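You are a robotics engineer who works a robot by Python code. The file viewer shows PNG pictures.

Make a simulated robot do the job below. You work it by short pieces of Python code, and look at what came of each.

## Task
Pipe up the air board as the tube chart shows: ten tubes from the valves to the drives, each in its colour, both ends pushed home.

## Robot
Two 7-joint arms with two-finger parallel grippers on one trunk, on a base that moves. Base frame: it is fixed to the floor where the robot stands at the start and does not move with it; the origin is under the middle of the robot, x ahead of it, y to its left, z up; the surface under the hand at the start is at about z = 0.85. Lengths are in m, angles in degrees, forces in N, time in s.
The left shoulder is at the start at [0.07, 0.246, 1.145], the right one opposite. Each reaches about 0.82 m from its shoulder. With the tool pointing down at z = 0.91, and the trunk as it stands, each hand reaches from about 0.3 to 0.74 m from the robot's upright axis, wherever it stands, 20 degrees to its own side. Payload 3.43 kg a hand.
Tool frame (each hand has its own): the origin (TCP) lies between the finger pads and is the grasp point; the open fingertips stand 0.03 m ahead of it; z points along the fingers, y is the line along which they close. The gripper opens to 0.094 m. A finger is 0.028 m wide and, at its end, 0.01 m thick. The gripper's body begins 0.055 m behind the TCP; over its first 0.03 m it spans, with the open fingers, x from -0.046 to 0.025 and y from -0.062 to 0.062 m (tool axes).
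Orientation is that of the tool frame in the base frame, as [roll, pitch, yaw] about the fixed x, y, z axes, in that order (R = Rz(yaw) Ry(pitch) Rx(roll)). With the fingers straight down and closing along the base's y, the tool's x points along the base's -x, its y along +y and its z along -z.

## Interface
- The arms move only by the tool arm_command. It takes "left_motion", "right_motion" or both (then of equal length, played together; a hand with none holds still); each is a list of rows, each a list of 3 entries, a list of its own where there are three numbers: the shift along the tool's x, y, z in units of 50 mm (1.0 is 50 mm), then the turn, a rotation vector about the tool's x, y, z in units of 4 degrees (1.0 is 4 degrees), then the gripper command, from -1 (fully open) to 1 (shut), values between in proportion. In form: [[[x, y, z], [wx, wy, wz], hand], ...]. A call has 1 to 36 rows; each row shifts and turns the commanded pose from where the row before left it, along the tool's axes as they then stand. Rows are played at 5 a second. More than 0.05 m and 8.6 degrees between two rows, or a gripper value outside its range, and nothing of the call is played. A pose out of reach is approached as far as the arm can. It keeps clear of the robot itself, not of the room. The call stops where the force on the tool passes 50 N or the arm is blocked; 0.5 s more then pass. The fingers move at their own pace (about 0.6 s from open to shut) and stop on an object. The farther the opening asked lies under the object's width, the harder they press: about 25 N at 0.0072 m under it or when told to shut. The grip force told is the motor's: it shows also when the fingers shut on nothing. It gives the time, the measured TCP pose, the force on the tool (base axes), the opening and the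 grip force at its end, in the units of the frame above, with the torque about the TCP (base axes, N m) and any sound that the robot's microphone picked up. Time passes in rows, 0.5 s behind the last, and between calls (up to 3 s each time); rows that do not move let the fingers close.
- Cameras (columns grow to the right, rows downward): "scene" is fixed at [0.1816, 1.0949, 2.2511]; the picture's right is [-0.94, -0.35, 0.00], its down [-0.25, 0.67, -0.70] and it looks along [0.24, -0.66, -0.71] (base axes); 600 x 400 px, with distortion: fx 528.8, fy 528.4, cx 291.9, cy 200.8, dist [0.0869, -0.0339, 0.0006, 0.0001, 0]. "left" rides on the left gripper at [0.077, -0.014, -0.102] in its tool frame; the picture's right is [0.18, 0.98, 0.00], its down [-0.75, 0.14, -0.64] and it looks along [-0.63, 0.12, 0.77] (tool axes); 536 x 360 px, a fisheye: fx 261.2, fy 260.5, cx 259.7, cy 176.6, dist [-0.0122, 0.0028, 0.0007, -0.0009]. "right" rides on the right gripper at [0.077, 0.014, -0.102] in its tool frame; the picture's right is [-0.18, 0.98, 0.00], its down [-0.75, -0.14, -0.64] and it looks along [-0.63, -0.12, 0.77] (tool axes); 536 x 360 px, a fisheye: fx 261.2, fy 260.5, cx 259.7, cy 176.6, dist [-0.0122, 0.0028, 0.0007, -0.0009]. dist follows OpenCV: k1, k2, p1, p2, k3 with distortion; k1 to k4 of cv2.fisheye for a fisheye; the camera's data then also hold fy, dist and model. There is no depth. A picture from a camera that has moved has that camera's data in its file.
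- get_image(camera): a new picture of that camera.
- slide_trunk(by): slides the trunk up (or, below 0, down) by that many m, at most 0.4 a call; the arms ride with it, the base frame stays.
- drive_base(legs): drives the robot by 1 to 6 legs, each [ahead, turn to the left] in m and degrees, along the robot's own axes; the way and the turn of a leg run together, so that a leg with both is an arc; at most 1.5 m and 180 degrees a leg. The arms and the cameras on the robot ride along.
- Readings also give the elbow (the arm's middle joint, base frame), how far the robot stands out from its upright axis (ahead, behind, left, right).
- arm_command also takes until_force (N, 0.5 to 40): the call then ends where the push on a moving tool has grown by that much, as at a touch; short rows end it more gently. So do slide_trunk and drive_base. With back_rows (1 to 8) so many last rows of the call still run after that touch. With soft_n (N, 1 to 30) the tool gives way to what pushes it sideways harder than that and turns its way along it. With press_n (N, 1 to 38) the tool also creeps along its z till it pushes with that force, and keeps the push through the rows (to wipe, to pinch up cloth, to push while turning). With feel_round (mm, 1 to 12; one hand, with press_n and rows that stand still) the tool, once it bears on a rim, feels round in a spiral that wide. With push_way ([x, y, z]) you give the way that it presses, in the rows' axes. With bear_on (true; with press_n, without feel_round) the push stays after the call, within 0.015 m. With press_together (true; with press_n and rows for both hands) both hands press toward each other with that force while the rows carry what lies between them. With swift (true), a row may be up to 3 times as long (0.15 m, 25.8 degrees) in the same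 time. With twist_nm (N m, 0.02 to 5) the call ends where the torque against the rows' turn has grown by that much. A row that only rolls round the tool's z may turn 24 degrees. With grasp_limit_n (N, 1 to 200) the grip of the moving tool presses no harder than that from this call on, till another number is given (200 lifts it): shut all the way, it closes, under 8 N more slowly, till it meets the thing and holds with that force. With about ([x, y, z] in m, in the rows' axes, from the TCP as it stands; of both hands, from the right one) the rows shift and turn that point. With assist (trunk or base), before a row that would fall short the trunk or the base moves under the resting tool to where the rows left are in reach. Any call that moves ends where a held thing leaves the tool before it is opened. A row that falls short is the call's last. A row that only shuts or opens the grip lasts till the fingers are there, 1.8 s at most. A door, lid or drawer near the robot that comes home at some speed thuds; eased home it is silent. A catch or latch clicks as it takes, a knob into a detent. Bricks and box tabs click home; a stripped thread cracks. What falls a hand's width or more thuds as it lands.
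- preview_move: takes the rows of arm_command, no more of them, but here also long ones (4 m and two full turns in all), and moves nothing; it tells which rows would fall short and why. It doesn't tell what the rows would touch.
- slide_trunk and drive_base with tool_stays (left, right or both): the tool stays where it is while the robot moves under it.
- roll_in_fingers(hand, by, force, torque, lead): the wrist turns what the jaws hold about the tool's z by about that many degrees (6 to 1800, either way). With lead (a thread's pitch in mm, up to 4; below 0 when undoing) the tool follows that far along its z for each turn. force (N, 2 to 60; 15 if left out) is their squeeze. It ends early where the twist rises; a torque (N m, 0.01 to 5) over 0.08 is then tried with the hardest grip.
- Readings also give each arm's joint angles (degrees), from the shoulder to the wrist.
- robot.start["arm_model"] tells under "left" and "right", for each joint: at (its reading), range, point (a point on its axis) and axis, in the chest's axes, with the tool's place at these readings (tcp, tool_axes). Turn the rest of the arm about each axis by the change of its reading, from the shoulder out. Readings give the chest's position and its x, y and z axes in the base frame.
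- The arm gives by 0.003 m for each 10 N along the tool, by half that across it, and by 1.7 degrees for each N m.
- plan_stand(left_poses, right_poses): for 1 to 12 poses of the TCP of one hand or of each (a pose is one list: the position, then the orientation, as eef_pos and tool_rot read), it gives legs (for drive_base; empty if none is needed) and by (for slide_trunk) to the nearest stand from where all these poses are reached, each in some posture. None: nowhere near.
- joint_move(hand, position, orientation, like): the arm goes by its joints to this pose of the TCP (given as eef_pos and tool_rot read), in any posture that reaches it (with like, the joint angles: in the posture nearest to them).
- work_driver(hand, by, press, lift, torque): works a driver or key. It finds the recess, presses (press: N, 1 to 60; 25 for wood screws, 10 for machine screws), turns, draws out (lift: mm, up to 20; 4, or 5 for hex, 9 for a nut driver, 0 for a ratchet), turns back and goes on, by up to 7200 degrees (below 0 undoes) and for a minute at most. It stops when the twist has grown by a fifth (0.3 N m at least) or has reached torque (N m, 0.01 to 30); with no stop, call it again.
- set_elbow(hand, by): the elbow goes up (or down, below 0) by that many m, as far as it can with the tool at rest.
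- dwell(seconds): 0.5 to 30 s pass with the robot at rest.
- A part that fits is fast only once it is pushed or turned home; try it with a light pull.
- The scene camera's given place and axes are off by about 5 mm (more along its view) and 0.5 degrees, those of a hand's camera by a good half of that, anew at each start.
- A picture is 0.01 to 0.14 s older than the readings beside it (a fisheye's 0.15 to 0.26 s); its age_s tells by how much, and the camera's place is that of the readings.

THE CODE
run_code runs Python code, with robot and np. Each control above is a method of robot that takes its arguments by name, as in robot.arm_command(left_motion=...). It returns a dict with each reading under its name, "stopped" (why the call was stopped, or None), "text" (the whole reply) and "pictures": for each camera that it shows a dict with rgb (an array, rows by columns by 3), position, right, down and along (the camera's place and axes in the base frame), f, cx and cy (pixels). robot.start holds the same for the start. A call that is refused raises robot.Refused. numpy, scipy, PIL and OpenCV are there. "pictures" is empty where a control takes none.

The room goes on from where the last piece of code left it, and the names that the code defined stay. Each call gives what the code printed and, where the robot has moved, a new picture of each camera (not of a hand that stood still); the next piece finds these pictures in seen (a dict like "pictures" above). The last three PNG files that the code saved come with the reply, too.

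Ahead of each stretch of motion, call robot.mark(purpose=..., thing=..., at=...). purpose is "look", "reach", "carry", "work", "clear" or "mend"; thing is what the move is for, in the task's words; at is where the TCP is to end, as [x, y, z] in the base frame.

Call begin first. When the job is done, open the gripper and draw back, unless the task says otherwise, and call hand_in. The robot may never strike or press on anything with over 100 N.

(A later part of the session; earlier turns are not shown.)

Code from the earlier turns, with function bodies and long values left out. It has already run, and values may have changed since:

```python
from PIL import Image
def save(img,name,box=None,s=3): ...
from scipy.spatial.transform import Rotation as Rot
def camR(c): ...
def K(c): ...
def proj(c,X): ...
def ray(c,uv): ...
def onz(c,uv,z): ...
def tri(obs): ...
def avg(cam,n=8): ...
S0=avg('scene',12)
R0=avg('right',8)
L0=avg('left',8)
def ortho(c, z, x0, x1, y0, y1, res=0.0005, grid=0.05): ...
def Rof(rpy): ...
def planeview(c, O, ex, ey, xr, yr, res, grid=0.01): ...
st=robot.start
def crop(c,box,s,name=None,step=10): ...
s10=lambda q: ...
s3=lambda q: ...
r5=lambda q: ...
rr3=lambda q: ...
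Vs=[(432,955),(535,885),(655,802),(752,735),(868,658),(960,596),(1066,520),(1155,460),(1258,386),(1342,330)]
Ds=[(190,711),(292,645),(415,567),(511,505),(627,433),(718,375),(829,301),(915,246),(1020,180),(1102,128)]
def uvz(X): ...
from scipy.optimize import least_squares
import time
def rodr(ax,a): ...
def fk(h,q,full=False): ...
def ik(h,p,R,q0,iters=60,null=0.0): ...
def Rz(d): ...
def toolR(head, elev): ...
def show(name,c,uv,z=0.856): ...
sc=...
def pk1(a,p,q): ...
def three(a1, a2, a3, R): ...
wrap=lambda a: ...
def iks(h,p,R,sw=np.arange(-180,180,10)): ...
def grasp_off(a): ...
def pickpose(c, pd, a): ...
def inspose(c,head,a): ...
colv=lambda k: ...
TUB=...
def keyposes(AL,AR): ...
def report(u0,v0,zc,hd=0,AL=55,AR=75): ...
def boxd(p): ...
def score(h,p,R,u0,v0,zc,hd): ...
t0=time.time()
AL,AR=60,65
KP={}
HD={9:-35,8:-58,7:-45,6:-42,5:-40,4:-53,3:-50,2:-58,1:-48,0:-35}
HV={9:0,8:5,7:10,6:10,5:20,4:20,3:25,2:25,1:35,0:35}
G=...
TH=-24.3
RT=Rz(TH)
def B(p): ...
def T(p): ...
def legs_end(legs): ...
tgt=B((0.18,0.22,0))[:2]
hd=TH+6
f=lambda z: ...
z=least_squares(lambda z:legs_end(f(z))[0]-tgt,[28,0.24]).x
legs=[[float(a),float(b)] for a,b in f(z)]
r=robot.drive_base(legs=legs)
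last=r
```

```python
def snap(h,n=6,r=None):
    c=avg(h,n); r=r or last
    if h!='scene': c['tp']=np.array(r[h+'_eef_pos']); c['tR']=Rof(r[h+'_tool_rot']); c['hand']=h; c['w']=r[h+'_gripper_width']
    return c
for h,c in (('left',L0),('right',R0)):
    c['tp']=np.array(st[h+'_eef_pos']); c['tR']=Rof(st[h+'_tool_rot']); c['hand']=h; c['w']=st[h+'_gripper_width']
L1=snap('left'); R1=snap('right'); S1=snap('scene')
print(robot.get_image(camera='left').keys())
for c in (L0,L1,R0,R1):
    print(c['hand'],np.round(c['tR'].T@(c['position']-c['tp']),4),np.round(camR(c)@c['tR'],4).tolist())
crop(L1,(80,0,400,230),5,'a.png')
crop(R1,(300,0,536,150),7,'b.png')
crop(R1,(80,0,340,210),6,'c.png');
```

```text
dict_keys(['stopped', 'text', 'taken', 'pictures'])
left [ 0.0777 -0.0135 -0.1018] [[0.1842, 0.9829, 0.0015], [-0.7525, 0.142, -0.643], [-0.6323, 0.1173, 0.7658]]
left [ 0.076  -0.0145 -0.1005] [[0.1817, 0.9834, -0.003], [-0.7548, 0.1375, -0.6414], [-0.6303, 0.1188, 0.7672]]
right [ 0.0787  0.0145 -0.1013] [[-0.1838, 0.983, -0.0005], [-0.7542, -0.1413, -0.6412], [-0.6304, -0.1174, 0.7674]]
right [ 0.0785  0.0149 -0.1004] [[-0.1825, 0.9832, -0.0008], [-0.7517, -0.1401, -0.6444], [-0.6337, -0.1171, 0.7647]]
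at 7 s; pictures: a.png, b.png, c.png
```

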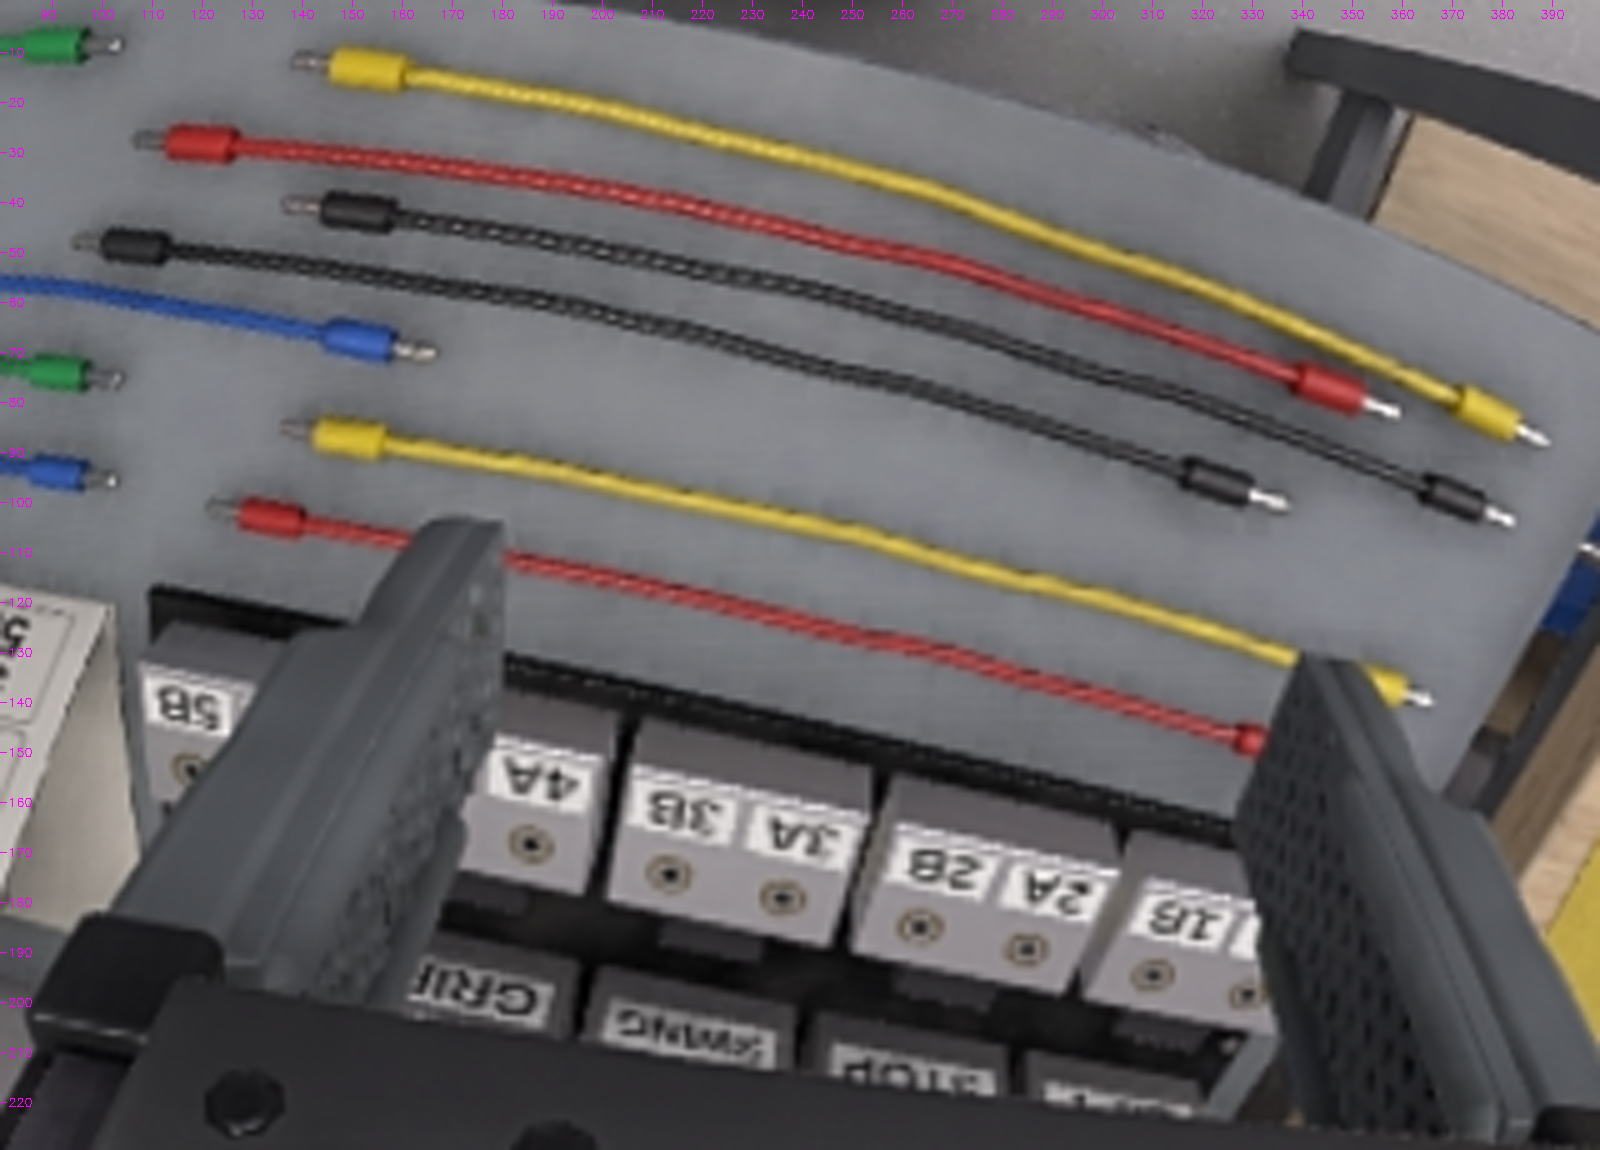

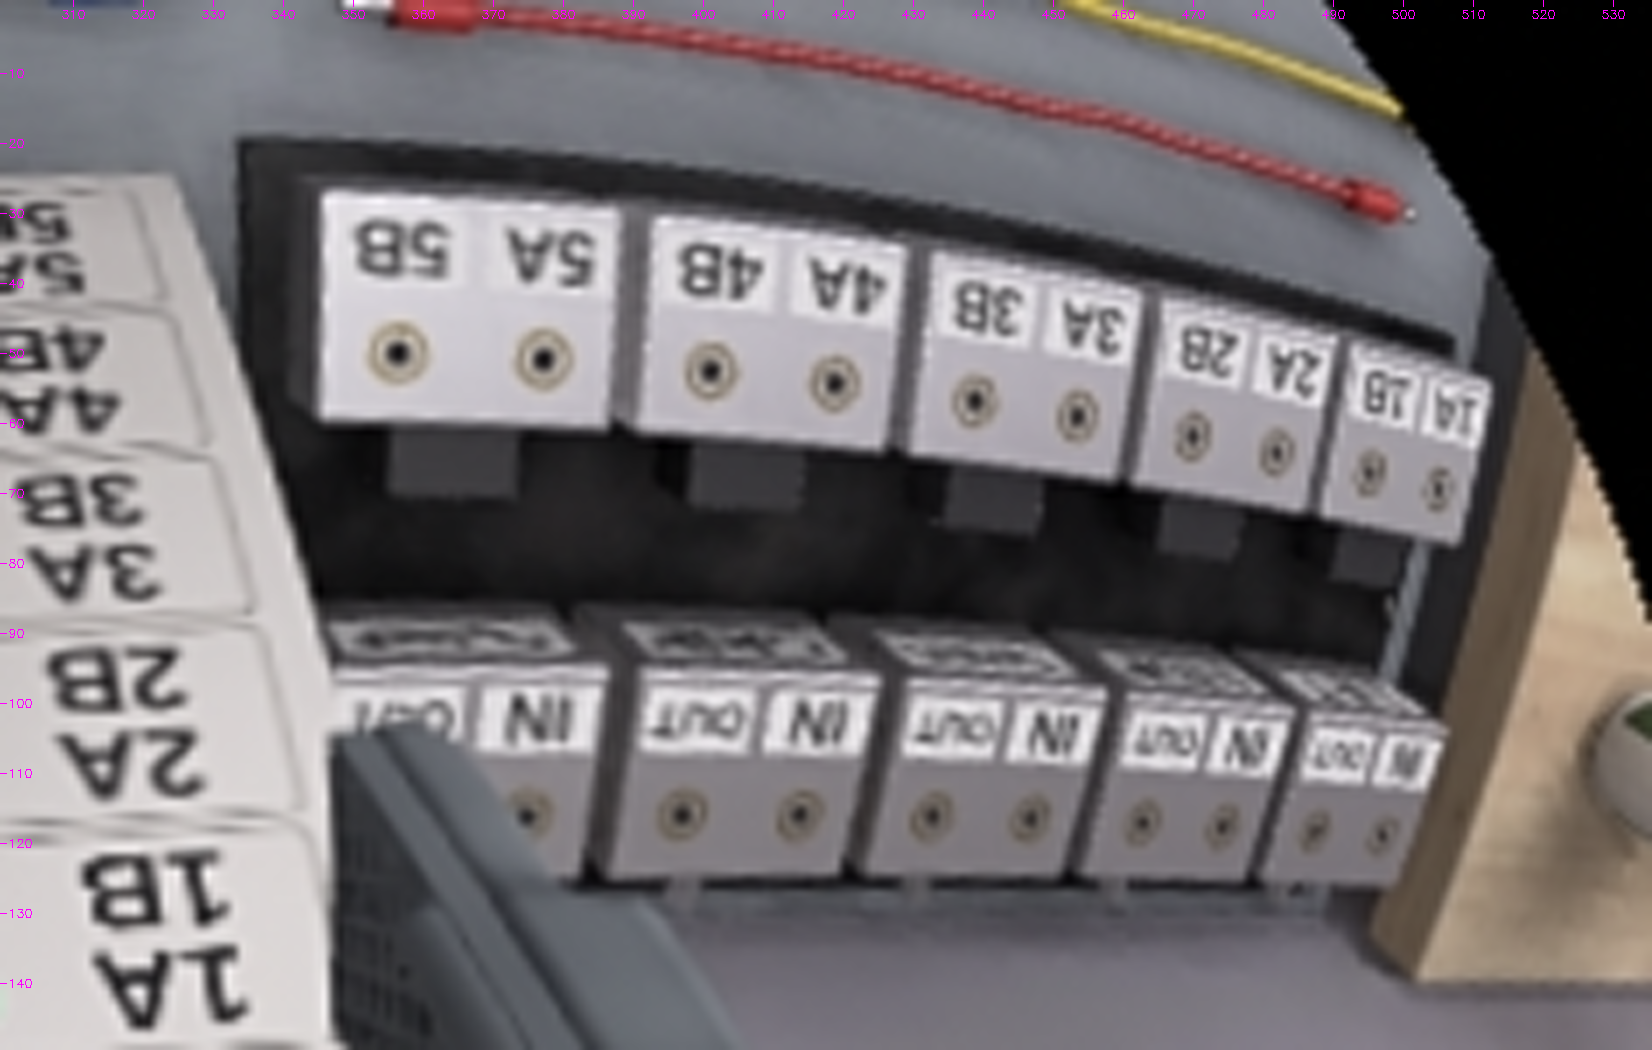

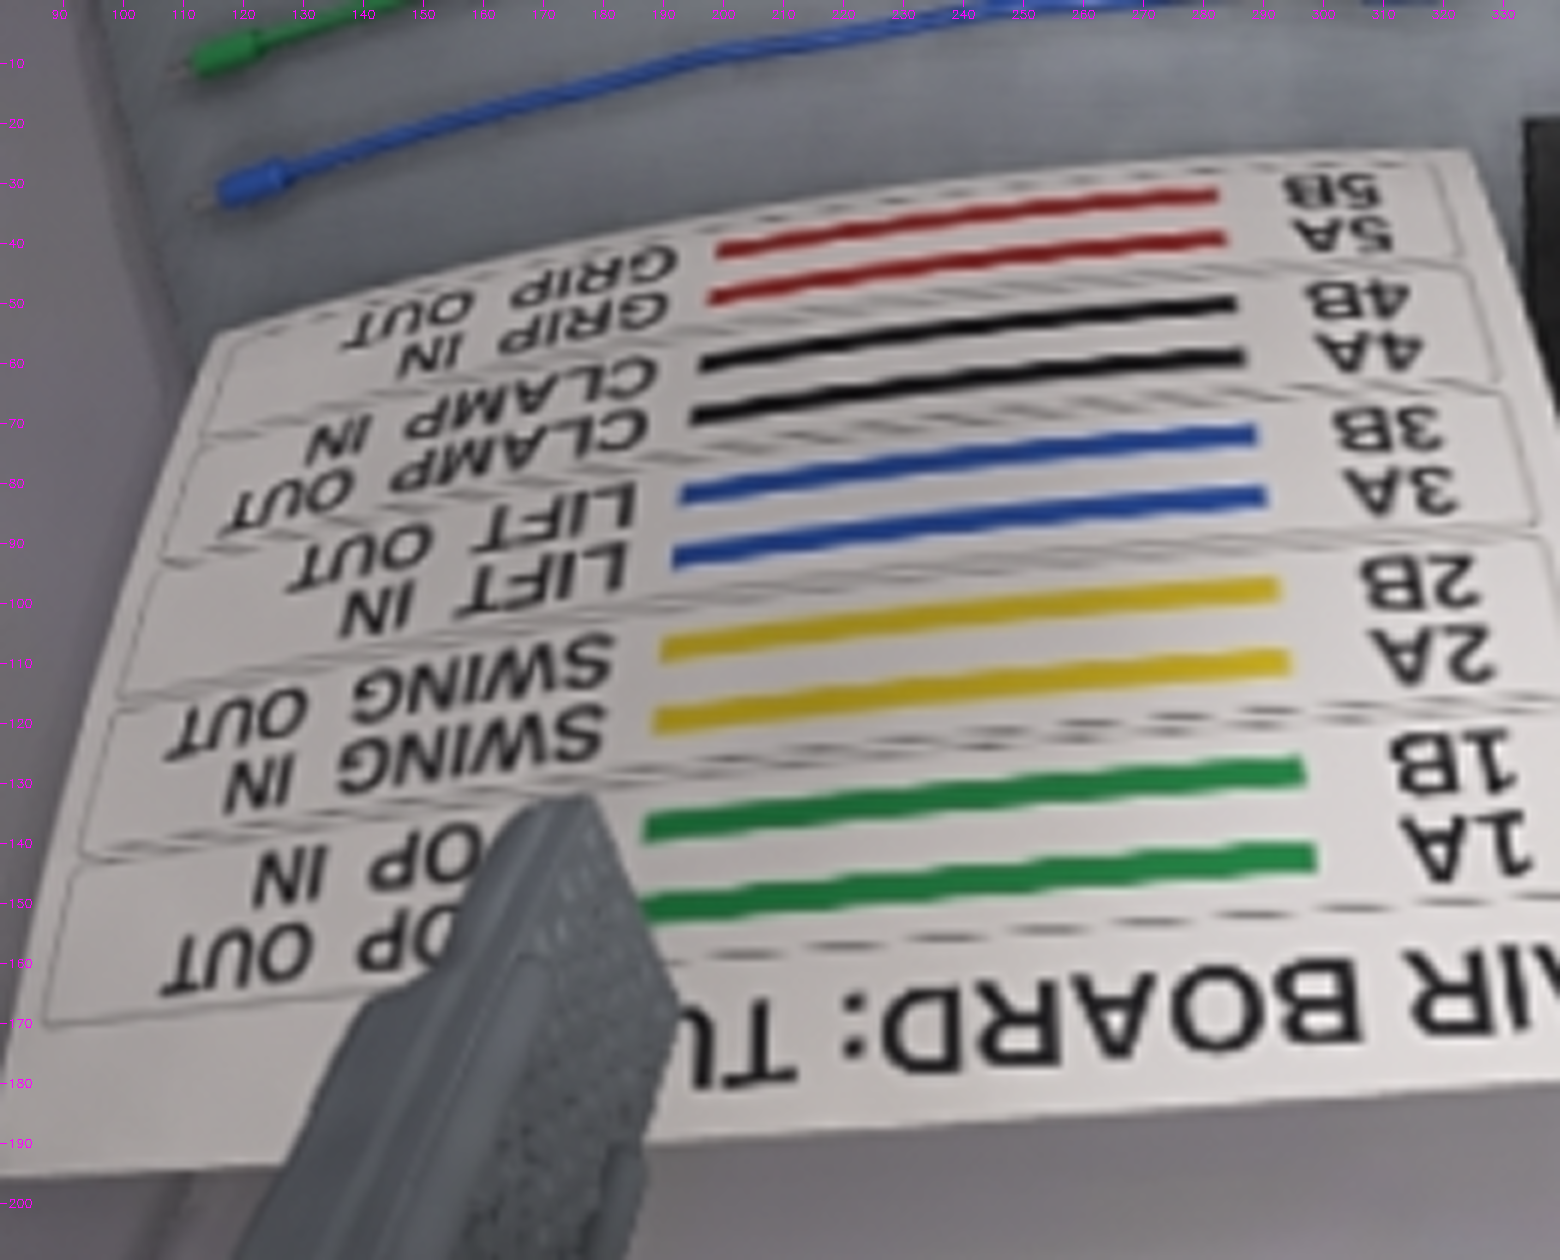

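```python
def orth(R): U,_,Vt=np.linalg.svd(R); return U@Vt
NOM={'left':(np.array([0.0772,-0.0141,-0.1016]),orth(np.array([[0.1835,0.983,0],[-0.7535,0.1407,-0.642],[-0.631,0.1178,0.7666]]))),
     'right':(np.array([0.0772,0.0141,-0.1016]),orth(np.array([[-0.1835,0.983,0],[-0.7535,-0.1407,-0.642],[-0.631,-0.1178,0.7666]])))}
rv=lambda v:Rot.from_rotvec(v).as_matrix()
def handpose(c):
    t,Rc=NOM[c['hand']]
    R2=camR(c).T@Rc; R=orth(R2+c['tR']); p2=c['position']-R@t
    return (p2+c['tp'])/2,R
CAL={'left':np.zeros(6),'right':np.zeros(6),'scene':np.zeros(6)}
def mkcam(c,cal=None,dv=np.zeros(6),pose=None):
    o=dict(c)
    if 'hand' in c:
        cal=CAL[c['hand']] if cal is None else cal
        if pose is None:
            if 'hp' not in c: c['hp']=handpose(c)
            p,R=c['hp']
        else: p,R=pose
        p=p+dv[:3]; R=rv(dv[3:])@R
        t,Rc=NOM[c['hand']]; o['position']=p+R@(t+cal[:3]); M=rv(cal[3:])@Rc@R.T; o['P']=p;o['R']=R
    else:
        cal=CAL['scene'] if cal is None else cal
        o['position']=c['position']+cal[:3]; M=rv(cal[3:])@camR(c)
    o['right'],o['down'],o['along']=M
    return o
def toolcam(c,cal=None): return mkcam(c,cal,pose=(np.zeros(3),np.eye(3)))
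def ports(b):
    # b: x,y of V0, yaw, pitch in block, block pitch, row gap, zV, zD, dv of the drive row
    R=Rz(b[2]); out={}
    for k in range(10):
        v=-(k//2)*b[4]-(k%2)*b[3]
        out['V%d'%k]=np.array([b[0],b[1],b[6]])+R@np.array([0,v,0]); out['D%d'%k]=np.array([b[0],b[1],b[7]])+R@np.array([b[5],v+b[8],0])
    return out
l5=lambda q:(80+q[0]/5-0.4,q[1]/5-0.4); r7=lambda q:(300+q[0]/7-0.43,q[1]/7-0.43); r6=lambda q:(80+q[0]/6-0.42,q[1]/6-0.42)
VIEWS={'S0':S0,'L0':L0,'R0':R0,'L1':L1,'R1':R1}
OBS=[]
for k in range(10): OBS+=[('S0','V%d'%k,s10(Vs[k]),0.25),('S0','D%d'%k,s10(Ds[k]),0.25)]
for n,q in {'V0':(836,922),'V1':(793,910),'V2':(736,891),'V3':(686,875),'V9':(201,734),'D8':(171,1019),'D7':(269,1036)}.items(): OBS.append(('R0',n,r5(q),0.3))
for n,q in {'V6':(531,845),'V5':(670,874),'V4':(783,898),'V3':(920,927),'V2':(1027,949),'V1':(1153,974),'V0':(1249,994),'V9':(191,770)}.items(): OBS.append(('L1',n,l5(q),0.3))
for n,q in {'V9':(398,353),'V8':(544,358),'V7':(710,371),'V6':(835,383),'V5':(975,401),'V4':(1078,416),'V3':(1193,437),'V2':(1277,453),'V1':(1370,473),'V0':(1438,488),'D8':(528,814),'D7':(682,815),'D6':(801,815),'D5':(931,817),'D4':(1031,819),'D3':(1143,823),'D2':(1223,826),'D1':(1315,831),'D0':(1382,835)}.items(): OBS.append(('R1',n,r7(q),0.3))
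for n,q in {'yel2R':(368,70),'red2R':(201,144),'blk2R':(358,212),'blk1R':(135,246),'blu2L':(358,340),'grn1L':(60,374),'yel1R':(350,439),'blu1L':(57,472),'red1R':(271,517),'red2L':(1330,389),'yel2L':(1487,412),'blk1L':(1217,481),'blk2L':(1454,498)}.items(): OBS.append(('L1',n,l5(q),0.4))
for n,q in {'yel2R':(528,149),'red2R':(371,157),'blk1R':(276,228),'blk2R':(484,260),'grn1L':(145,325),'blu2L':(453,367),'blu1L':(105,422),'yel1R':(420,445),'red1R':(323,505),'red1L':(868,740),'yel1L':(931,699),'blk1L':(898,561),'blk2L':(996,579),'red2L':(963,504),'yel2L':(1024,525)}.items(): OBS.append(('R0',n,r5(q),0.4))
for n,q in {'blu2R':(1037,1050),'blu1R':(1244,933),'grn1R':(1237,1008)}.items(): OBS.append(('R0',n,rr3(q),0.5))
for n,q in {'blu1R':(253,184),'grn1R':(226,55)}.items(): OBS.append(('R1',n,r6(q),0.5))
OBS+=[('R1','red1L',r7((1372,199)),0.5),('L0','blu1L',rr3((1350,549)),0.5),('L0','grn1L',rr3((1340,587)),0.5),('L0','grn2L',rr3((1315,737)),0.5),('L0','blk1R',rr3((1284,618)),0.5)]
for k,(a,b) in sc.items(): OBS+=[('S0',k+'L',s3(a),0.6),('S0',k+'R',s3(b),0.6)]
FING=[('left',(1,-1),l5((501,524)),0.094),('left',(1,1),l5((1306,655)),0.094),('left',(-1,1),l5((1234,822)),0.094),
      ('right',(1,1),r5((236,528)),0.094),('right',(-1,1),r5((238,735)),0.094),('right',(1,-1),r6((590,797)),0.094),('right',(-1,-1),r6((680,1000)),0.094)]
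SL={}
for k,(u,vl,vr) in TUB.items(): SL[k+'L']=B((u,vl,0.856)); SL[k+'R']=B((u,vr,0.856))
BP=np.array([0.894,0.177,-24.3,0.042,0.0937,0.128,0.893,0.913,0.0]); ZS=0.856; DV={}; FG=np.array([0.0135,0,0.0305]); EXTRA=[]
def bundle(verbose=True):
    global BP,ZS,FG
    vn=[v for v in VIEWS if 'hand' in VIEWS[v]]; sn=list(SL)
    x0=np.r_[BP,ZS,FG,CAL['left'],CAL['right'],CAL['scene'],np.concatenate([DV.get(v,np.zeros(6)) for v in vn]),np.concatenate([SL[s][:2] for s in sn])]
    def un(x):
        cal={'left':x[13:19],'right':x[19:25],'scene':x[25:31]}; dv={v:x[31+6*i:37+6*i] for i,v in enumerate(vn)}; o=31+6*len(vn)
        return x[:9],x[9],x[10:13],cal,dv,{s:np.r_[x[o+2*i:o+2*i+2],x[9]] for i,s in enumerate(sn)}
    by={v:[o for o in OBS if o[0]==v] for v in VIEWS}
    def res(x,det=False):
        b,zs,fg,cal,dv,sl=un(x); pts=ports(b); pts.update(sl); r=[];D={}
        for v,c in VIEWS.items():
            if not by[v]: continue
            cc=mkcam(c,cal[c.get('hand','scene')],dv.get(v,np.zeros(6)))
            e=proj(cc,[pts[o[1]] for o in by[v]])-np.array([o[2] for o in by[v]]); D[v]=e
            r.append((e/np.array([o[3] for o in by[v]])[:,None]).ravel())
        for h,(sx,sy),uv,w in FING:
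            e=proj(toolcam(L0 if h=='left' else R0,cal[h]),[sx*fg[0],sy*(w/2+fg[1]),fg[2]])[0]-uv; r.append(e/0.7); D[(h,sx,sy,w)]=e[None]
        r.append((fg-[0.014,0,0.03])/0.0007)
        for h in ('left','right'): r.append(cal[h]/np.r_[[0.003]*3,[0.006]*3])
        r.append(cal['scene']/np.r_[[0.007]*3,[0.009]*3])
        for v in vn: r.append(dv[v]/np.r_[[0.0005]*3,[0.0014]*3])
        for f_ in EXTRA: r.append(np.atleast_1d(f_(pts,zs)))
        return D if det else np.concatenate(r)
    s=least_squares(res,x0,x_scale=np.where(np.arange(len(x0))==2,0.1,0.001),loss='soft_l1',f_scale=2)
    BP,ZS,FG,cal,dv,sl=un(s.x); CAL.update(cal); DV.update(dv); SL.update(sl)
    sd=np.sqrt(np.diag(np.linalg.pinv(s.jac.T@s.jac)))
    if verbose:
        print('board',BP.round(4),'zs',round(ZS,4),'fg',FG.round(4)); print('sd',sd[:25].round(4))
        for h in CAL: print(h,(CAL[h][:3]*1000).round(1),np.degrees(CAL[h][3:]).round(2))
        print({str(v):round(float(np.sqrt((e**2).mean())),2) for v,e in res(s.x,True).items()})
bundle()
for s in SL: print(s,T(SL[s]).round(4))
```

```text
board [ 9.05200e-01  1.71200e-01 -2.47747e+01  4.22000e-02  9.38000e-02
  1.29800e-01  8.89400e-01  9.09200e-01 -2.00000e-04] zs 0.8565 fg [0.0133 0.001  0.0299]
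sd [0.002  0.0013 0.1308 0.0002 0.0002 0.0005 0.0022 0.0022 0.0004 0.0021
 0.0003 0.0006 0.0007 0.0011 0.0006 0.0017 0.0034 0.0028 0.002  0.001
 0.0004 0.0016 0.0028 0.002  0.0019]
left [ 1.7  0.9 -3.1] [-0.13  0.31 -0.11]
right [-0.6 -1.7  4.9] [0.17 0.25 0.14]
scene [ 4.7  1.  -4.5] [-0.27  0.16 -0.55]
{'S0': 0.33, 'L0': 0.19, 'R0': 0.2, 'L1': 0.15, 'R1': 0.12, "('left', 1, -1, 0.094)": 0.22, "('left', 1, 1, 0.094)": 0.39, "('left', -1, 1, 0.094)": 0.41, "('right', 1, 1, 0.094)": 0.05, "('right', -1, 1, 0.094)": 0.98, "('right', 1, -1, 0.094)": 0.13, "('right', -1, -1, 0.094)": 1.12}
red1L [0.6611 0.4999 0.8565]
red1R [0.6577 0.133  0.8565]
yel1L [0.6243 0.528  0.8565]
yel1R [0.6223 0.1613 0.8565]
blk1L [0.5702 0.4425 0.8565]
blk1R [0.5639 0.0748 0.8565]
blk2L [0.548  0.5246 0.8565]
blk2R [0.5444 0.1558 0.8565]
red2L [0.5272 0.4661 0.8565]
red2R [0.5268 0.0981 0.8565]
yel2L [0.5148 0.5219 0.8565]
yel2R [0.4982 0.1538 0.8565]
blu1L [0.653  0.0407 0.8565]
blu1R [ 0.6551 -0.3282  0.8565]
grn1L [0.6136 0.0427 0.8565]
grn1R [ 0.6076 -0.3265  0.8565]
grn2L [0.4943 0.0363 0.8565]
grn2R [ 0.494  -0.3298  0.8565]
blu2L [0.5876 0.1611 0.8565]
blu2R [ 0.5726 -0.2066  0.8565]
at 7 s; pictures: none, as the robot has not moved
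```

```python
TH=-24.8; RT=Rz(TH)
print({k:T(v).round(4) for k,v in ports(BP).items() if k in('V0','V9','D0','D9')})
from scipy.interpolate import PchipInterpolator, CubicSpline
HS=('left','right')
def gw(w): return float(np.clip(1-2*w/0.094,-1,1))
def meas(h,r=None):
    r=r or last; return np.array(r[h+'_eef_pos']),Rof(r[h+'_tool_rot'])
def torows(p,R,poses,grips):
    rows=[]
    for (p2,R2),g in zip(poses,grips):
        rows.append([(R.T@(p2-p)/0.05).tolist(),(np.degrees(Rot.from_matrix(R.T@R2).as_rotvec())/4).tolist(),float(g)]); p,R=p2,R2
    return rows
def ang(R1,R2): return np.degrees(Rot.from_matrix(R1.T@R2).magnitude())
def he(R):
    # heading/elevation (table frame) of a tool whose y is about level
    Rt=RT.T@R; y=Rt[:,1]; hd=np.degrees(np.arctan2(y[1],y[0]))+90; d=np.array([np.cos(np.radians(hd)),np.sin(np.radians(hd)),0])
    return hd,np.degrees(np.arctan2(-Rt[2,2],Rt[:,2]@d))
def W5(p,R,near=None):
    hd,el=he(R)
    if near is not None: hd=near+wrap(hd-near)
    return np.r_[T(p),hd,el]
def P5(w): return B(w[:3]),RT@toolR(w[3],w[4])
def plan(ways,ts=None,vmax=0.04,wmax=8.0,start=None,nmin=2,ease=0.18):
    # ways: hand -> list of [u,v,z,head,elev,grip]; first entry is added from the present pose
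    F={}
    for h,wl in ways.items():
        p,R=start[h] if start else cur(h)
        w0=W5(p,R,HEAD[h]); dR=R@P5(w0)[1].T
        A=np.array([np.r_[w0,GR[h]]]+[list(w) for w in wl],float)
        t=np.array(ts[h] if isinstance(ts,dict) else ts if ts is not None else np.linspace(0,1,len(A)),float)
        F[h]=(PchipInterpolator(t/t[-1],A),Rot.from_matrix(dR).as_rotvec(),p,R,A)
    s=np.linspace(0,1,401); cost=np.zeros(400)
    def pose(h,x):
        w=F[h][0](x); p,R=P5(w); return p,rv(F[h][1]*(1-x))@R
    for h in F:
        Ps=[pose(h,x) for x in s]
        c=np.array([max(np.linalg.norm(Ps[i+1][0]-Ps[i][0])/vmax,ang(Ps[i][1],Ps[i+1][1])/wmax) for i in range(400)])
        cost=np.maximum(cost,c)
    cum=np.r_[0,np.cumsum(cost+1e-6)]; L=cum[-1]
    n=max(nmin,int(np.ceil(L+(2.0 if ease else 0))))
    vel=np.ones(n)
    if ease and n>=4: vel[0]=vel[-1]=0.35; vel[1]=vel[-2]=0.7
    x=np.interp(np.cumsum(vel)/vel.sum()*L,cum,s)
    out={}
    for h in F:
        poses=[pose(h,xx) for xx in x]; g=[float(np.clip(F[h][0](xx)[5],-1,1)) for xx in x]
        out[h]=dict(rows=torows(F[h][2],F[h][3],poses,g),poses=poses,head=F[h][4][-1][3],g=g[-1])
    return out
CMD={}
def cur(h): return CMD.get(h) or meas(h)
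def brief(r,hs=HS):
    for h in hs:
        p,R=meas(h,r); w=W5(p,R,HEAD[h]); e=''
        if h in CMD: e='err %s mm %.1f deg'%((T(p-CMD[h][0])*1000).round(1),ang(R,CMD[h][1]))
        print(h,w[:3].round(4),w[3:].round(1),e,'F',T(r[h+'_force']).round(1),'w',r[h+'_gripper_width'],r[h+'_finger_force'],np.round(r[h+'_joint angles']).astype(int),'elb',T(r[h+'_elbow']).round(2))
    print('t',r['clock'],'stopped',r['stopped'],[l for l in r['text'].split('\n') if not any(l.startswith(k) for k in('left_','right_','clock','trunk t','robot x','stands','chest'))])
def run(pl,**kw):
    global last
    n=len(next(iter(pl.values()))['rows'])
    for i in range(0,n,36):
        r=robot.arm_command(**{h+'_motion':pl[h]['rows'][i:i+36] for h in pl},**kw); last=r
        if r['stopped']: break
    for h in pl:
        HEAD[h]=pl[h]['head']; GR[h]=pl[h]['g']
        if r['stopped'] or kw.get('press_n'): CMD.pop(h,None)
        else: CMD[h]=pl[h]['poses'][-1]
    brief(r,list(pl)); return r
def prev(pl): print(len(next(iter(pl.values()))['rows']),robot.preview_move(**{h+'_motion':pl[h]['rows'][:36] for h in pl})['text'])
GR={'left':-1,'right':-1}
HEAD={h:he(meas(h)[1])[0] for h in HS}; print(HEAD)
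HEAD['left']=-90+wrap(HEAD['left']+90); HEAD['right']=-175+wrap(HEAD['right']+175); print(HEAD)
AA={'left':60,'right':65}
def pick5(h,c,pd,dz=0):
    p,R=pickpose(c,pd,AA[h]); return [p[0],p[1],p[2]+dz,(-90+wrap(pd+180+90)) if h=='left' else 90+wrap(pd+180-90),180-AA[h]]
print([he(Rof(last[h+'_tool_rot'])) for h in HS], toolR(10,60))
for h in HS: CMD[h]=handpose(L1 if h=='left' else R1)
wl=pick5('left',T(SL['blk1L']),90,0.06); wr=pick5('right',T(SL['blk1R']),-90,0.06); print(wl,wr)
pl=plan({'left':[wl+[gw(0.04)]],'right':[wr+[gw(0.04)]]},wmax=8.3); prev(pl)
```

```text
{'V0': array([0.75  , 0.5351, 0.8894]), 'D0': array([0.8797, 0.535 , 0.9092]), 'V9': array([0.7501, 0.1177, 0.8894]), 'D9': array([0.8799, 0.1175, 0.9092])}
{'left': np.float64(185.19982546698617), 'right': np.float64(185.1)}
{'left': np.float64(-174.80017453301383), 'right': np.float64(-174.89999999999998)}
[(np.float64(185.19982546698617), np.float64(90.10000030461696)), (np.float64(185.1), np.float64(89.8))] [[ 0.85286853  0.17364818  0.49240388]
 [ 0.15038373 -0.98480775  0.08682409]
 [ 0.5         0.         -0.8660254 ]]
[np.float64(0.5662835580583447), np.float64(0.43180657611377216), np.float64(0.9444710660104942), -90, 120] [np.float64(0.5632468153363995), np.float64(0.09360928737825643), np.float64(0.9445961931724303), 90, 115]
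35 every row is in reach
at 7 s; pictures: scene
```

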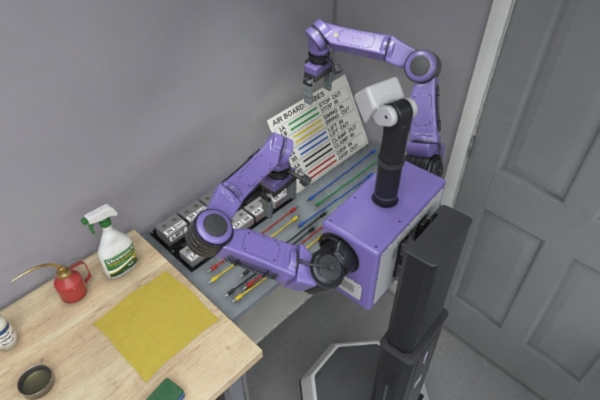

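```python
w0=W5(*cur('right'),HEAD['right'])
mid=[0.62,0.04,1.07,0,92,gw(0.05)]
pl=plan({'left':[wl+[gw(0.04)]],'right':[mid,wr+[gw(0.04)]]},ts={'left':[0,1],'right':[0,0.66,1]},wmax=8.4); prev(pl)
robot.mark(purpose='reach',thing='black tube',at=[float(x) for x in B(wl[:3])])
r=run(pl)
L2=snap('left'); R2=snap('right')
crop(L2,(0,0,536,360),3,'a.png',20); crop(R2,(0,0,536,360),3,'b.png',20);
```

```text
34 every row is in reach
left [0.5674 0.4333 0.9436] [-90.3 119.9] err [ 1.1  1.4 -0.9] mm 0.3 deg F [0.1 0.  0. ] w 0.0405 0.0 [108  30  56 117  52 110 -48] elb [0.47 0.62 1.27]
right [0.5628 0.0954 0.9455] [ 90.  115.1] err [-0.4  1.8  0.9] mm 0.1 deg F [ 0.2 -0.2  0.4] w 0.0403 0.0 [128  15  39 121  87  79 -27] elb [ 0.51 -0.05  1.36]
t 14.8 stopped None ["left joints allow a turn about the tool's z of: [130.0, -260.0]", "right joints allow a turn about the tool's z of: [200.0, -140.0]"]
at 15 s; pictures: scene, right, left, a.png, b.png
```

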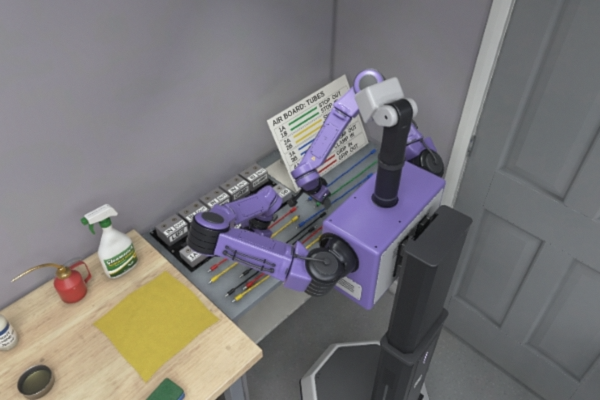

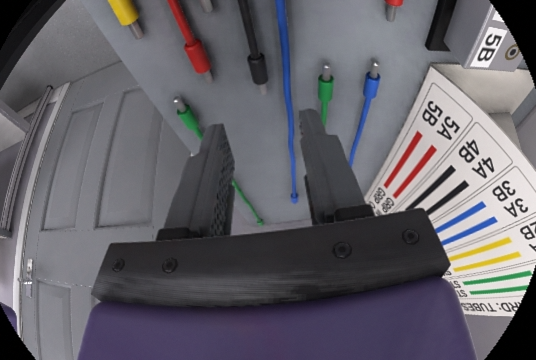

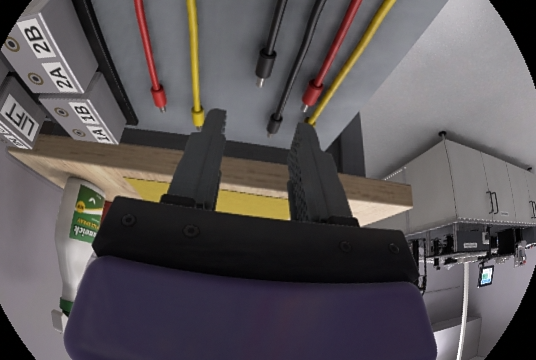

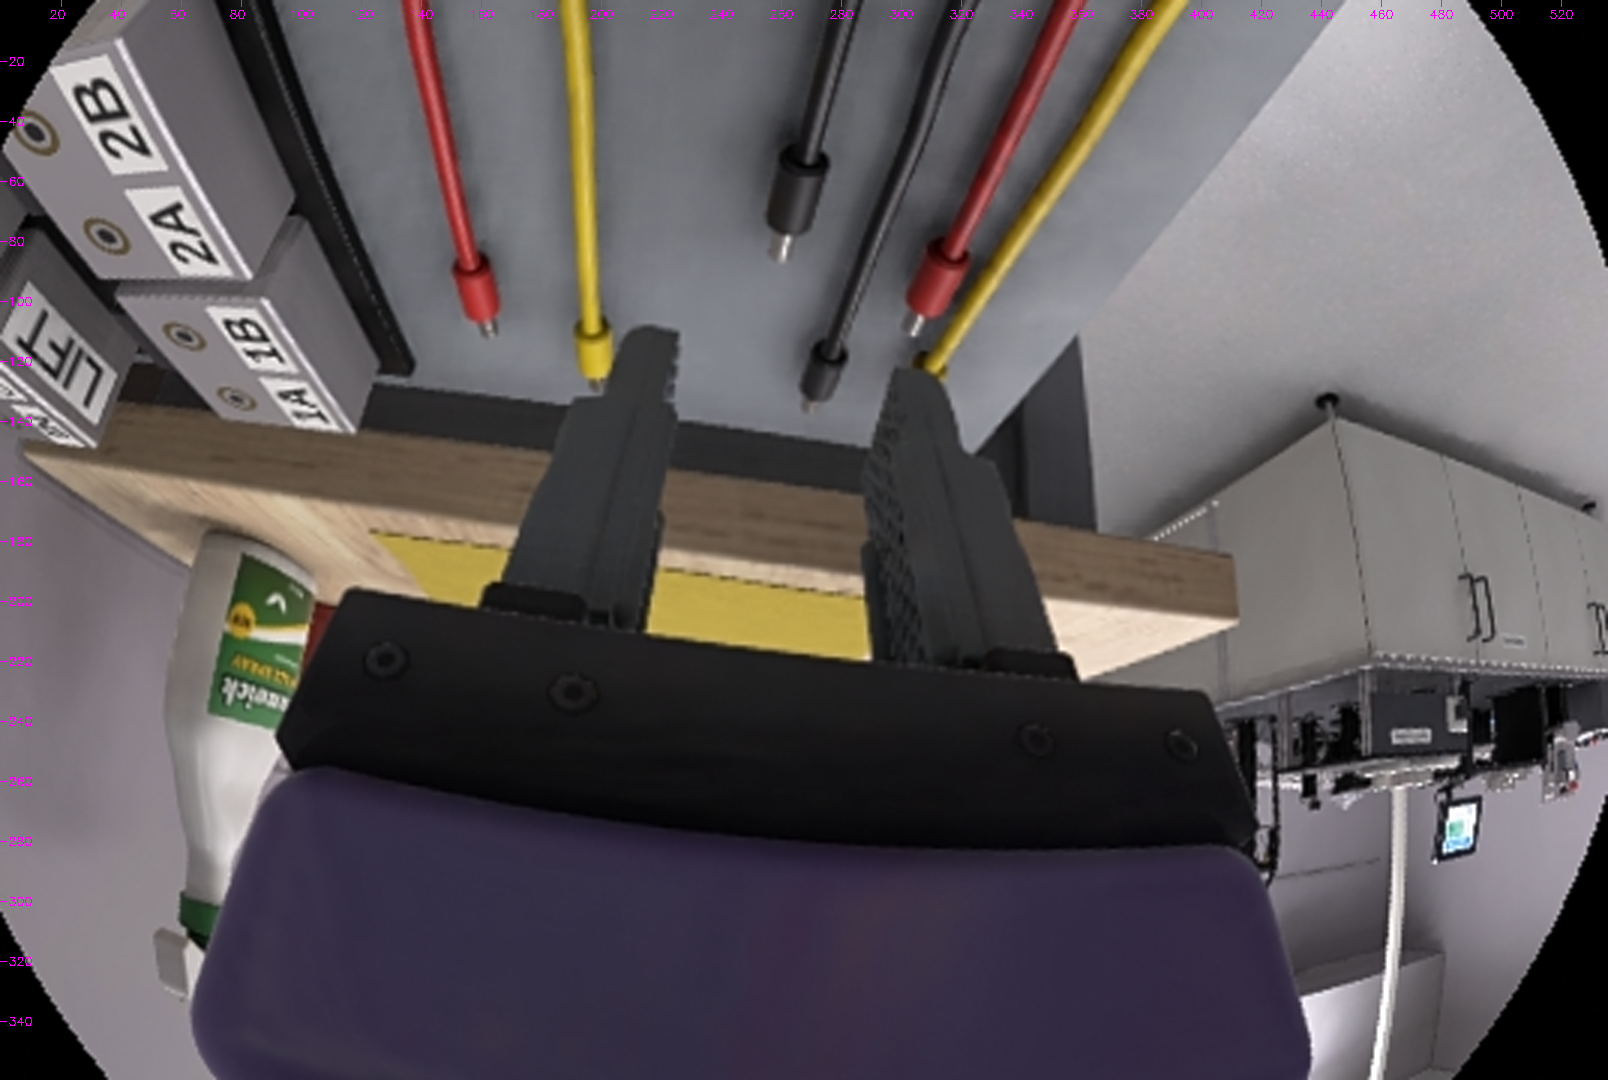

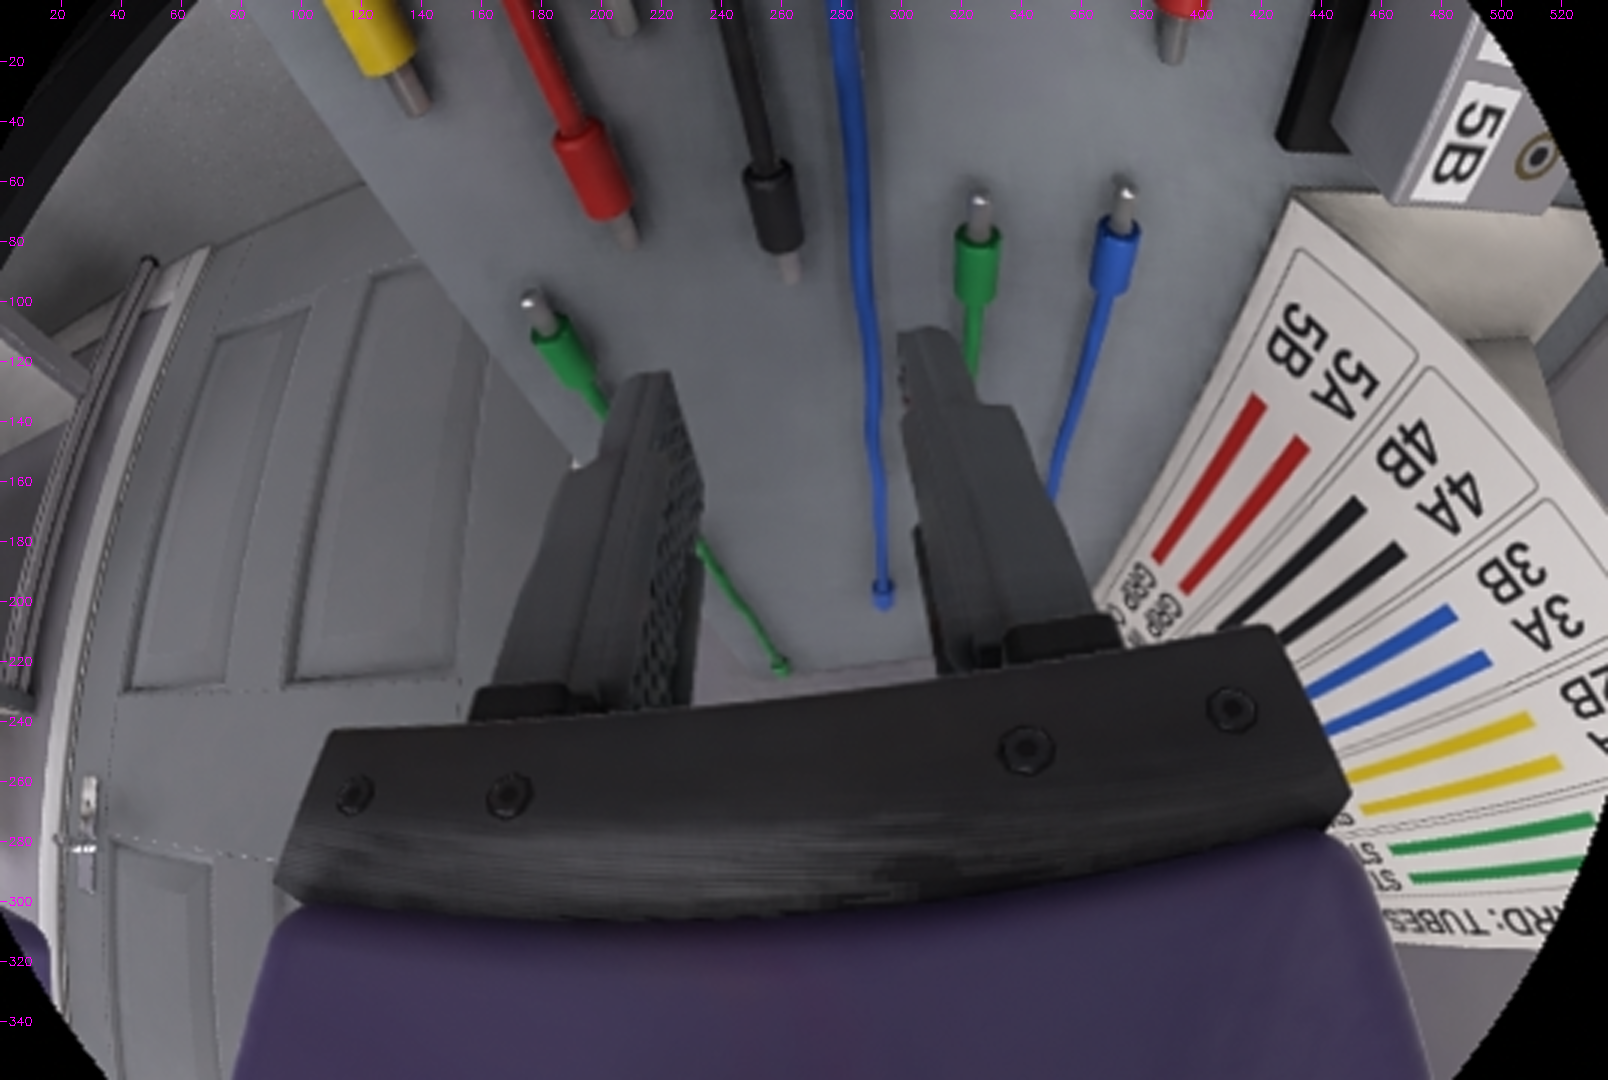

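```python
VIEWS['L2']=L2; VIEWS['R2']=R2
for n,q in {'blk1L':(798,190),'red2L':(938,279),'red1L':(476,287),'yel1L':(594,349),'blk2L':(824,371),'V3':(35,132),'V2':(107,236),'V1':(184,335),'V0':(237,399)}.items(): OBS.append(('L2',n,s3(q),0.5))
for n,q in {'blk1R':(773,206),'red2R':(594,168),'grn1L':(977,264),'blu1L':(1114,255),'grn2L':(562,350),'blu2R':(883,593),'grn2R':(780,665),'V9':(1538,157)}.items(): OBS.append(('R2',n,s3(q),0.5))
FING+=[('left',(1,-1),s3((679,332)),0.0404),('left',(1,1),s3((895,369)),0.0404),('left',(-1,1),s3((863,490)),0.0404),('right',(1,-1),s3((668,372)),0.0403),('right',(-1,-1),s3((704,490)),0.0403),('right',(1,1),s3((897,336)),0.0403)]
np.set_printoptions(suppress=True,linewidth=160)
bundle()
for s in SL: print(s,T(SL[s]).round(4))
print({k:T(v).round(4) for k,v in ports(BP).items() if k in('V0','V9','D0','D9')})
def cam(v): return mkcam(VIEWS[v],None,DV.get(v,np.zeros(6)))
def tv(c,ctr,z,half=(0.04,0.03),res=0.0001,g=0.01,gain=1.3):
    # top view in the table frame: up = +u, left = +v ; labels in mm from ctr
    im=planeview(c,B((ctr[0],ctr[1],z)),-RT[:,1],RT[:,0],(-half[0],half[0]),(-half[1],half[1]),res,g)
    return np.clip(im*float(gain),0,255).astype(np.uint8)
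a=np.hstack([tv(cam('L1'),T(SL['red2L']),ZS),tv(cam('L1'),T(SL['yel2R']),ZS)])
b=np.hstack([tv(cam('L2'),T(SL['blk1L']),ZS),tv(cam('R2'),T(SL['blk1R']),ZS)])
Image.fromarray(np.vstack([a,b])).save('a.png')
```

```text
board [  0.9074   0.1728 -24.8103   0.0423   0.0942   0.1302   0.8883   0.9084  -0.0002] zs 0.8547 fg [0.0137 0.0009 0.0298]
sd [0.0008 0.0007 0.0863 0.0002 0.0002 0.0004 0.0008 0.0009 0.0004 0.0008 0.0002 0.0002 0.0007 0.0005 0.0004 0.0007 0.0019 0.0019 0.0016 0.0004 0.0003 0.0007
 0.0016 0.0015 0.0014]
left [ 2.4  0.4 -2.8] [ 0.02  0.15 -0.21]
right [-0.  -1.7  5.5] [0.34 0.22 0.11]
scene [ 2.6  6.2 -1.8] [-0.3   0.21 -0.63]
{'S0': 0.33, 'L0': 0.28, 'R0': 0.22, 'L1': 0.17, 'R1': 0.13, 'L2': 0.25, 'R2': 0.17, "('left', 1, -1, 0.094)": 0.36, "('left', 1, 1, 0.094)": 0.49, "('left', -1, 1, 0.094)": 1.11, "('right', 1, 1, 0.094)": 0.07, "('right', -1, 1, 0.094)": 0.22, "('right', 1, -1, 0.094)": 0.09, "('right', -1, -1, 0.094)": 1.88, "('left', 1, -1, 0.0404)": 0.18, "('left', 1, 1, 0.0404)": 0.34, "('left', -1, 1, 0.0404)": 2.57, "('right', 1, -1, 0.0403)": 0.22, "('right', -1, -1, 0.0403)": 0.47, "('right', 1, 1, 0.0403)": 0.31}
red1L [0.6584 0.5078 0.8547]
red1R [0.6574 0.1396 0.8547]
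yel1L [0.6214 0.5365 0.8547]
yel1R [0.6217 0.1677 0.8547]
blk1L [0.567  0.4493 0.8547]
blk1R [0.5634 0.0804 0.8547]
blk2L [0.5439 0.5314 0.8547]
blk2R [0.5435 0.1614 0.8547]
red2L [0.5235 0.4728 0.8547]
red2R [0.5263 0.1033 0.8547]
yel2L [0.5106 0.5289 0.8547]
yel2R [0.4972 0.159  0.8547]
blu1L [0.6536 0.0472 0.8547]
blu1R [ 0.6587 -0.3227  0.8547]
grn1L [0.6137 0.0489 0.8547]
grn1R [ 0.6109 -0.3214  0.8547]
grn2L [0.4938 0.0422 0.8547]
grn2R [ 0.4957 -0.3248  0.8547]
blu2L [0.5868 0.1671 0.8547]
blu2R [ 0.5746 -0.2016  0.8547]
{'V0': array([0.7512, 0.5375, 0.8883]), 'D0': array([0.8814, 0.5373, 0.9084]), 'V9': array([0.7511, 0.1185, 0.8883]), 'D9': array([0.8813, 0.1183, 0.9084])}
at 15 s; pictures: a.png
```

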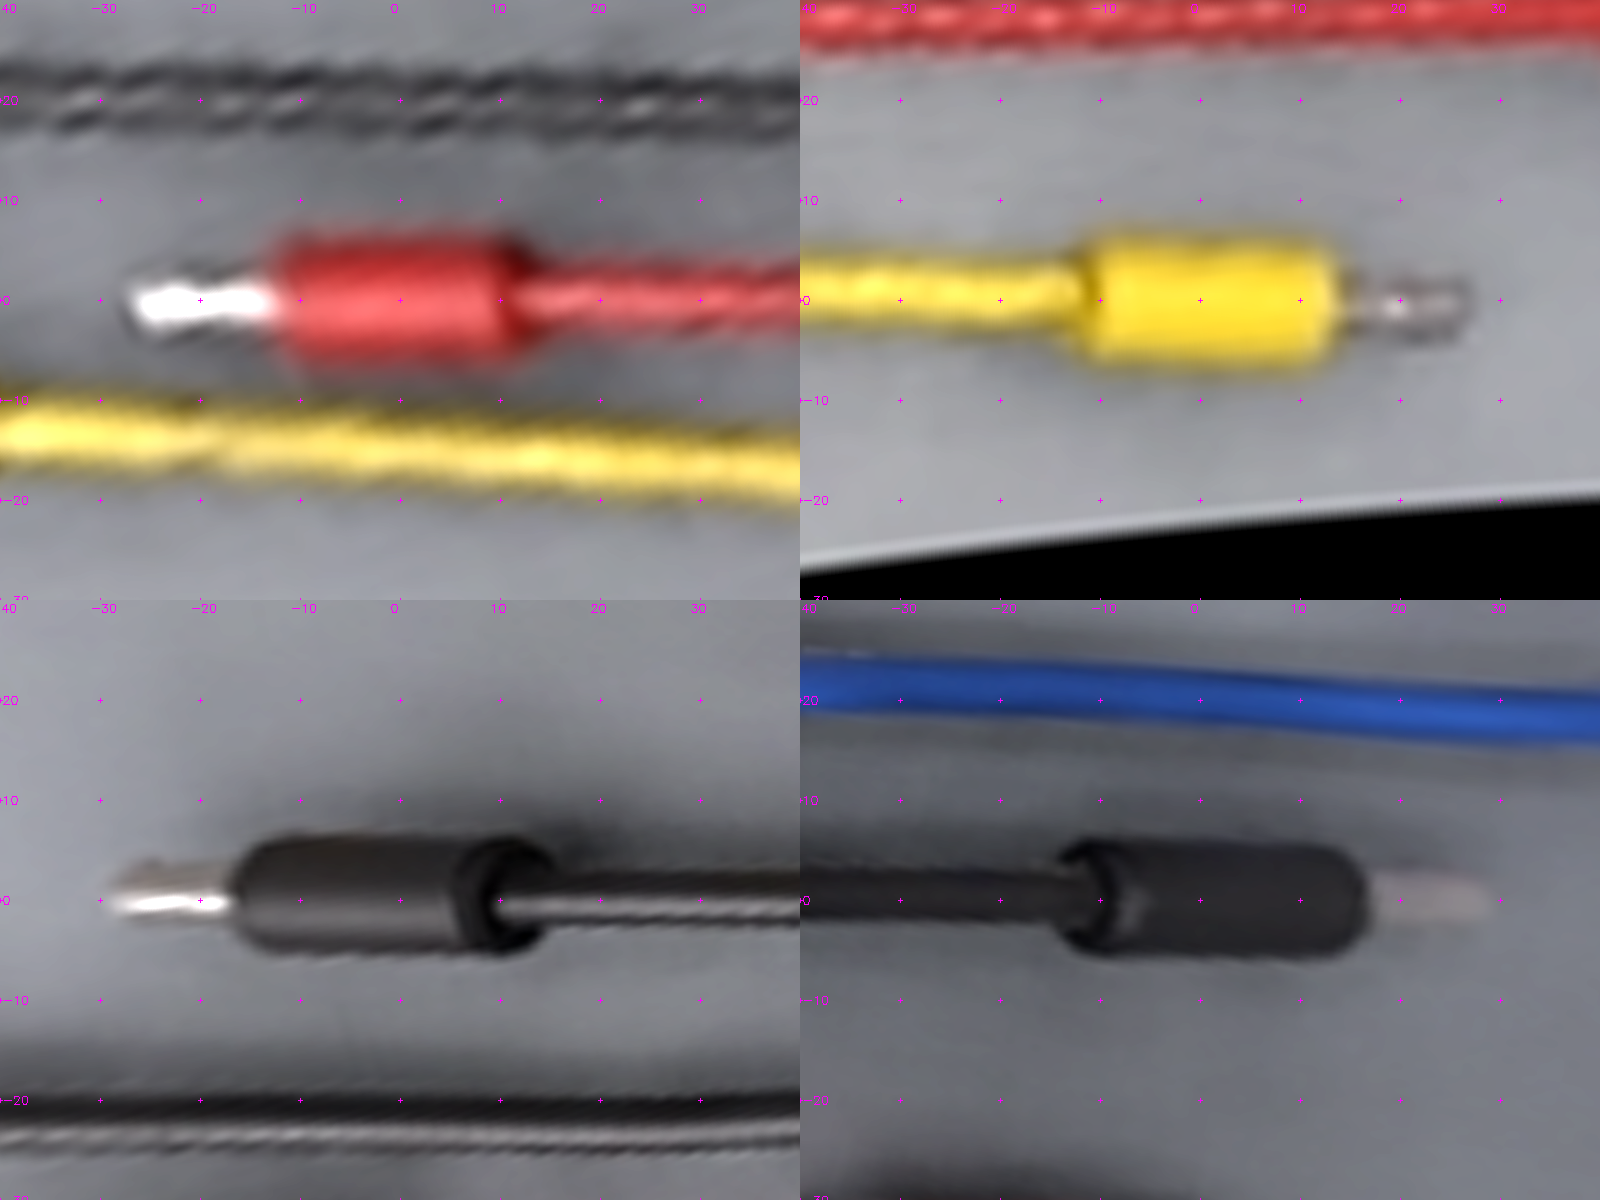

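```python
p,R=handpose(R0); cs=mkcam(S0)
ims=[]
for y in (0.0,0.055):
    ims.append(planeview(cs,p+R[:,1]*y,R[:,0],-R[:,2],(-0.09,0.12),(-0.05,0.28),0.0003,0.02))
Image.fromarray(np.hstack(ims)).save('a.png')
PT=ports(BP)
Image.fromarray(np.hstack([tv(cam('L2'),T(PT['V2']),BP[6],(0.035,0.05)),tv(cam('R2'),T(PT['V9']),BP[6],(0.035,0.05))])).save('b.png')
crop(S1,(240,20,400,220),7,'c.png');
```

```text
at 15 s; pictures: a.png, b.png, c.png
```

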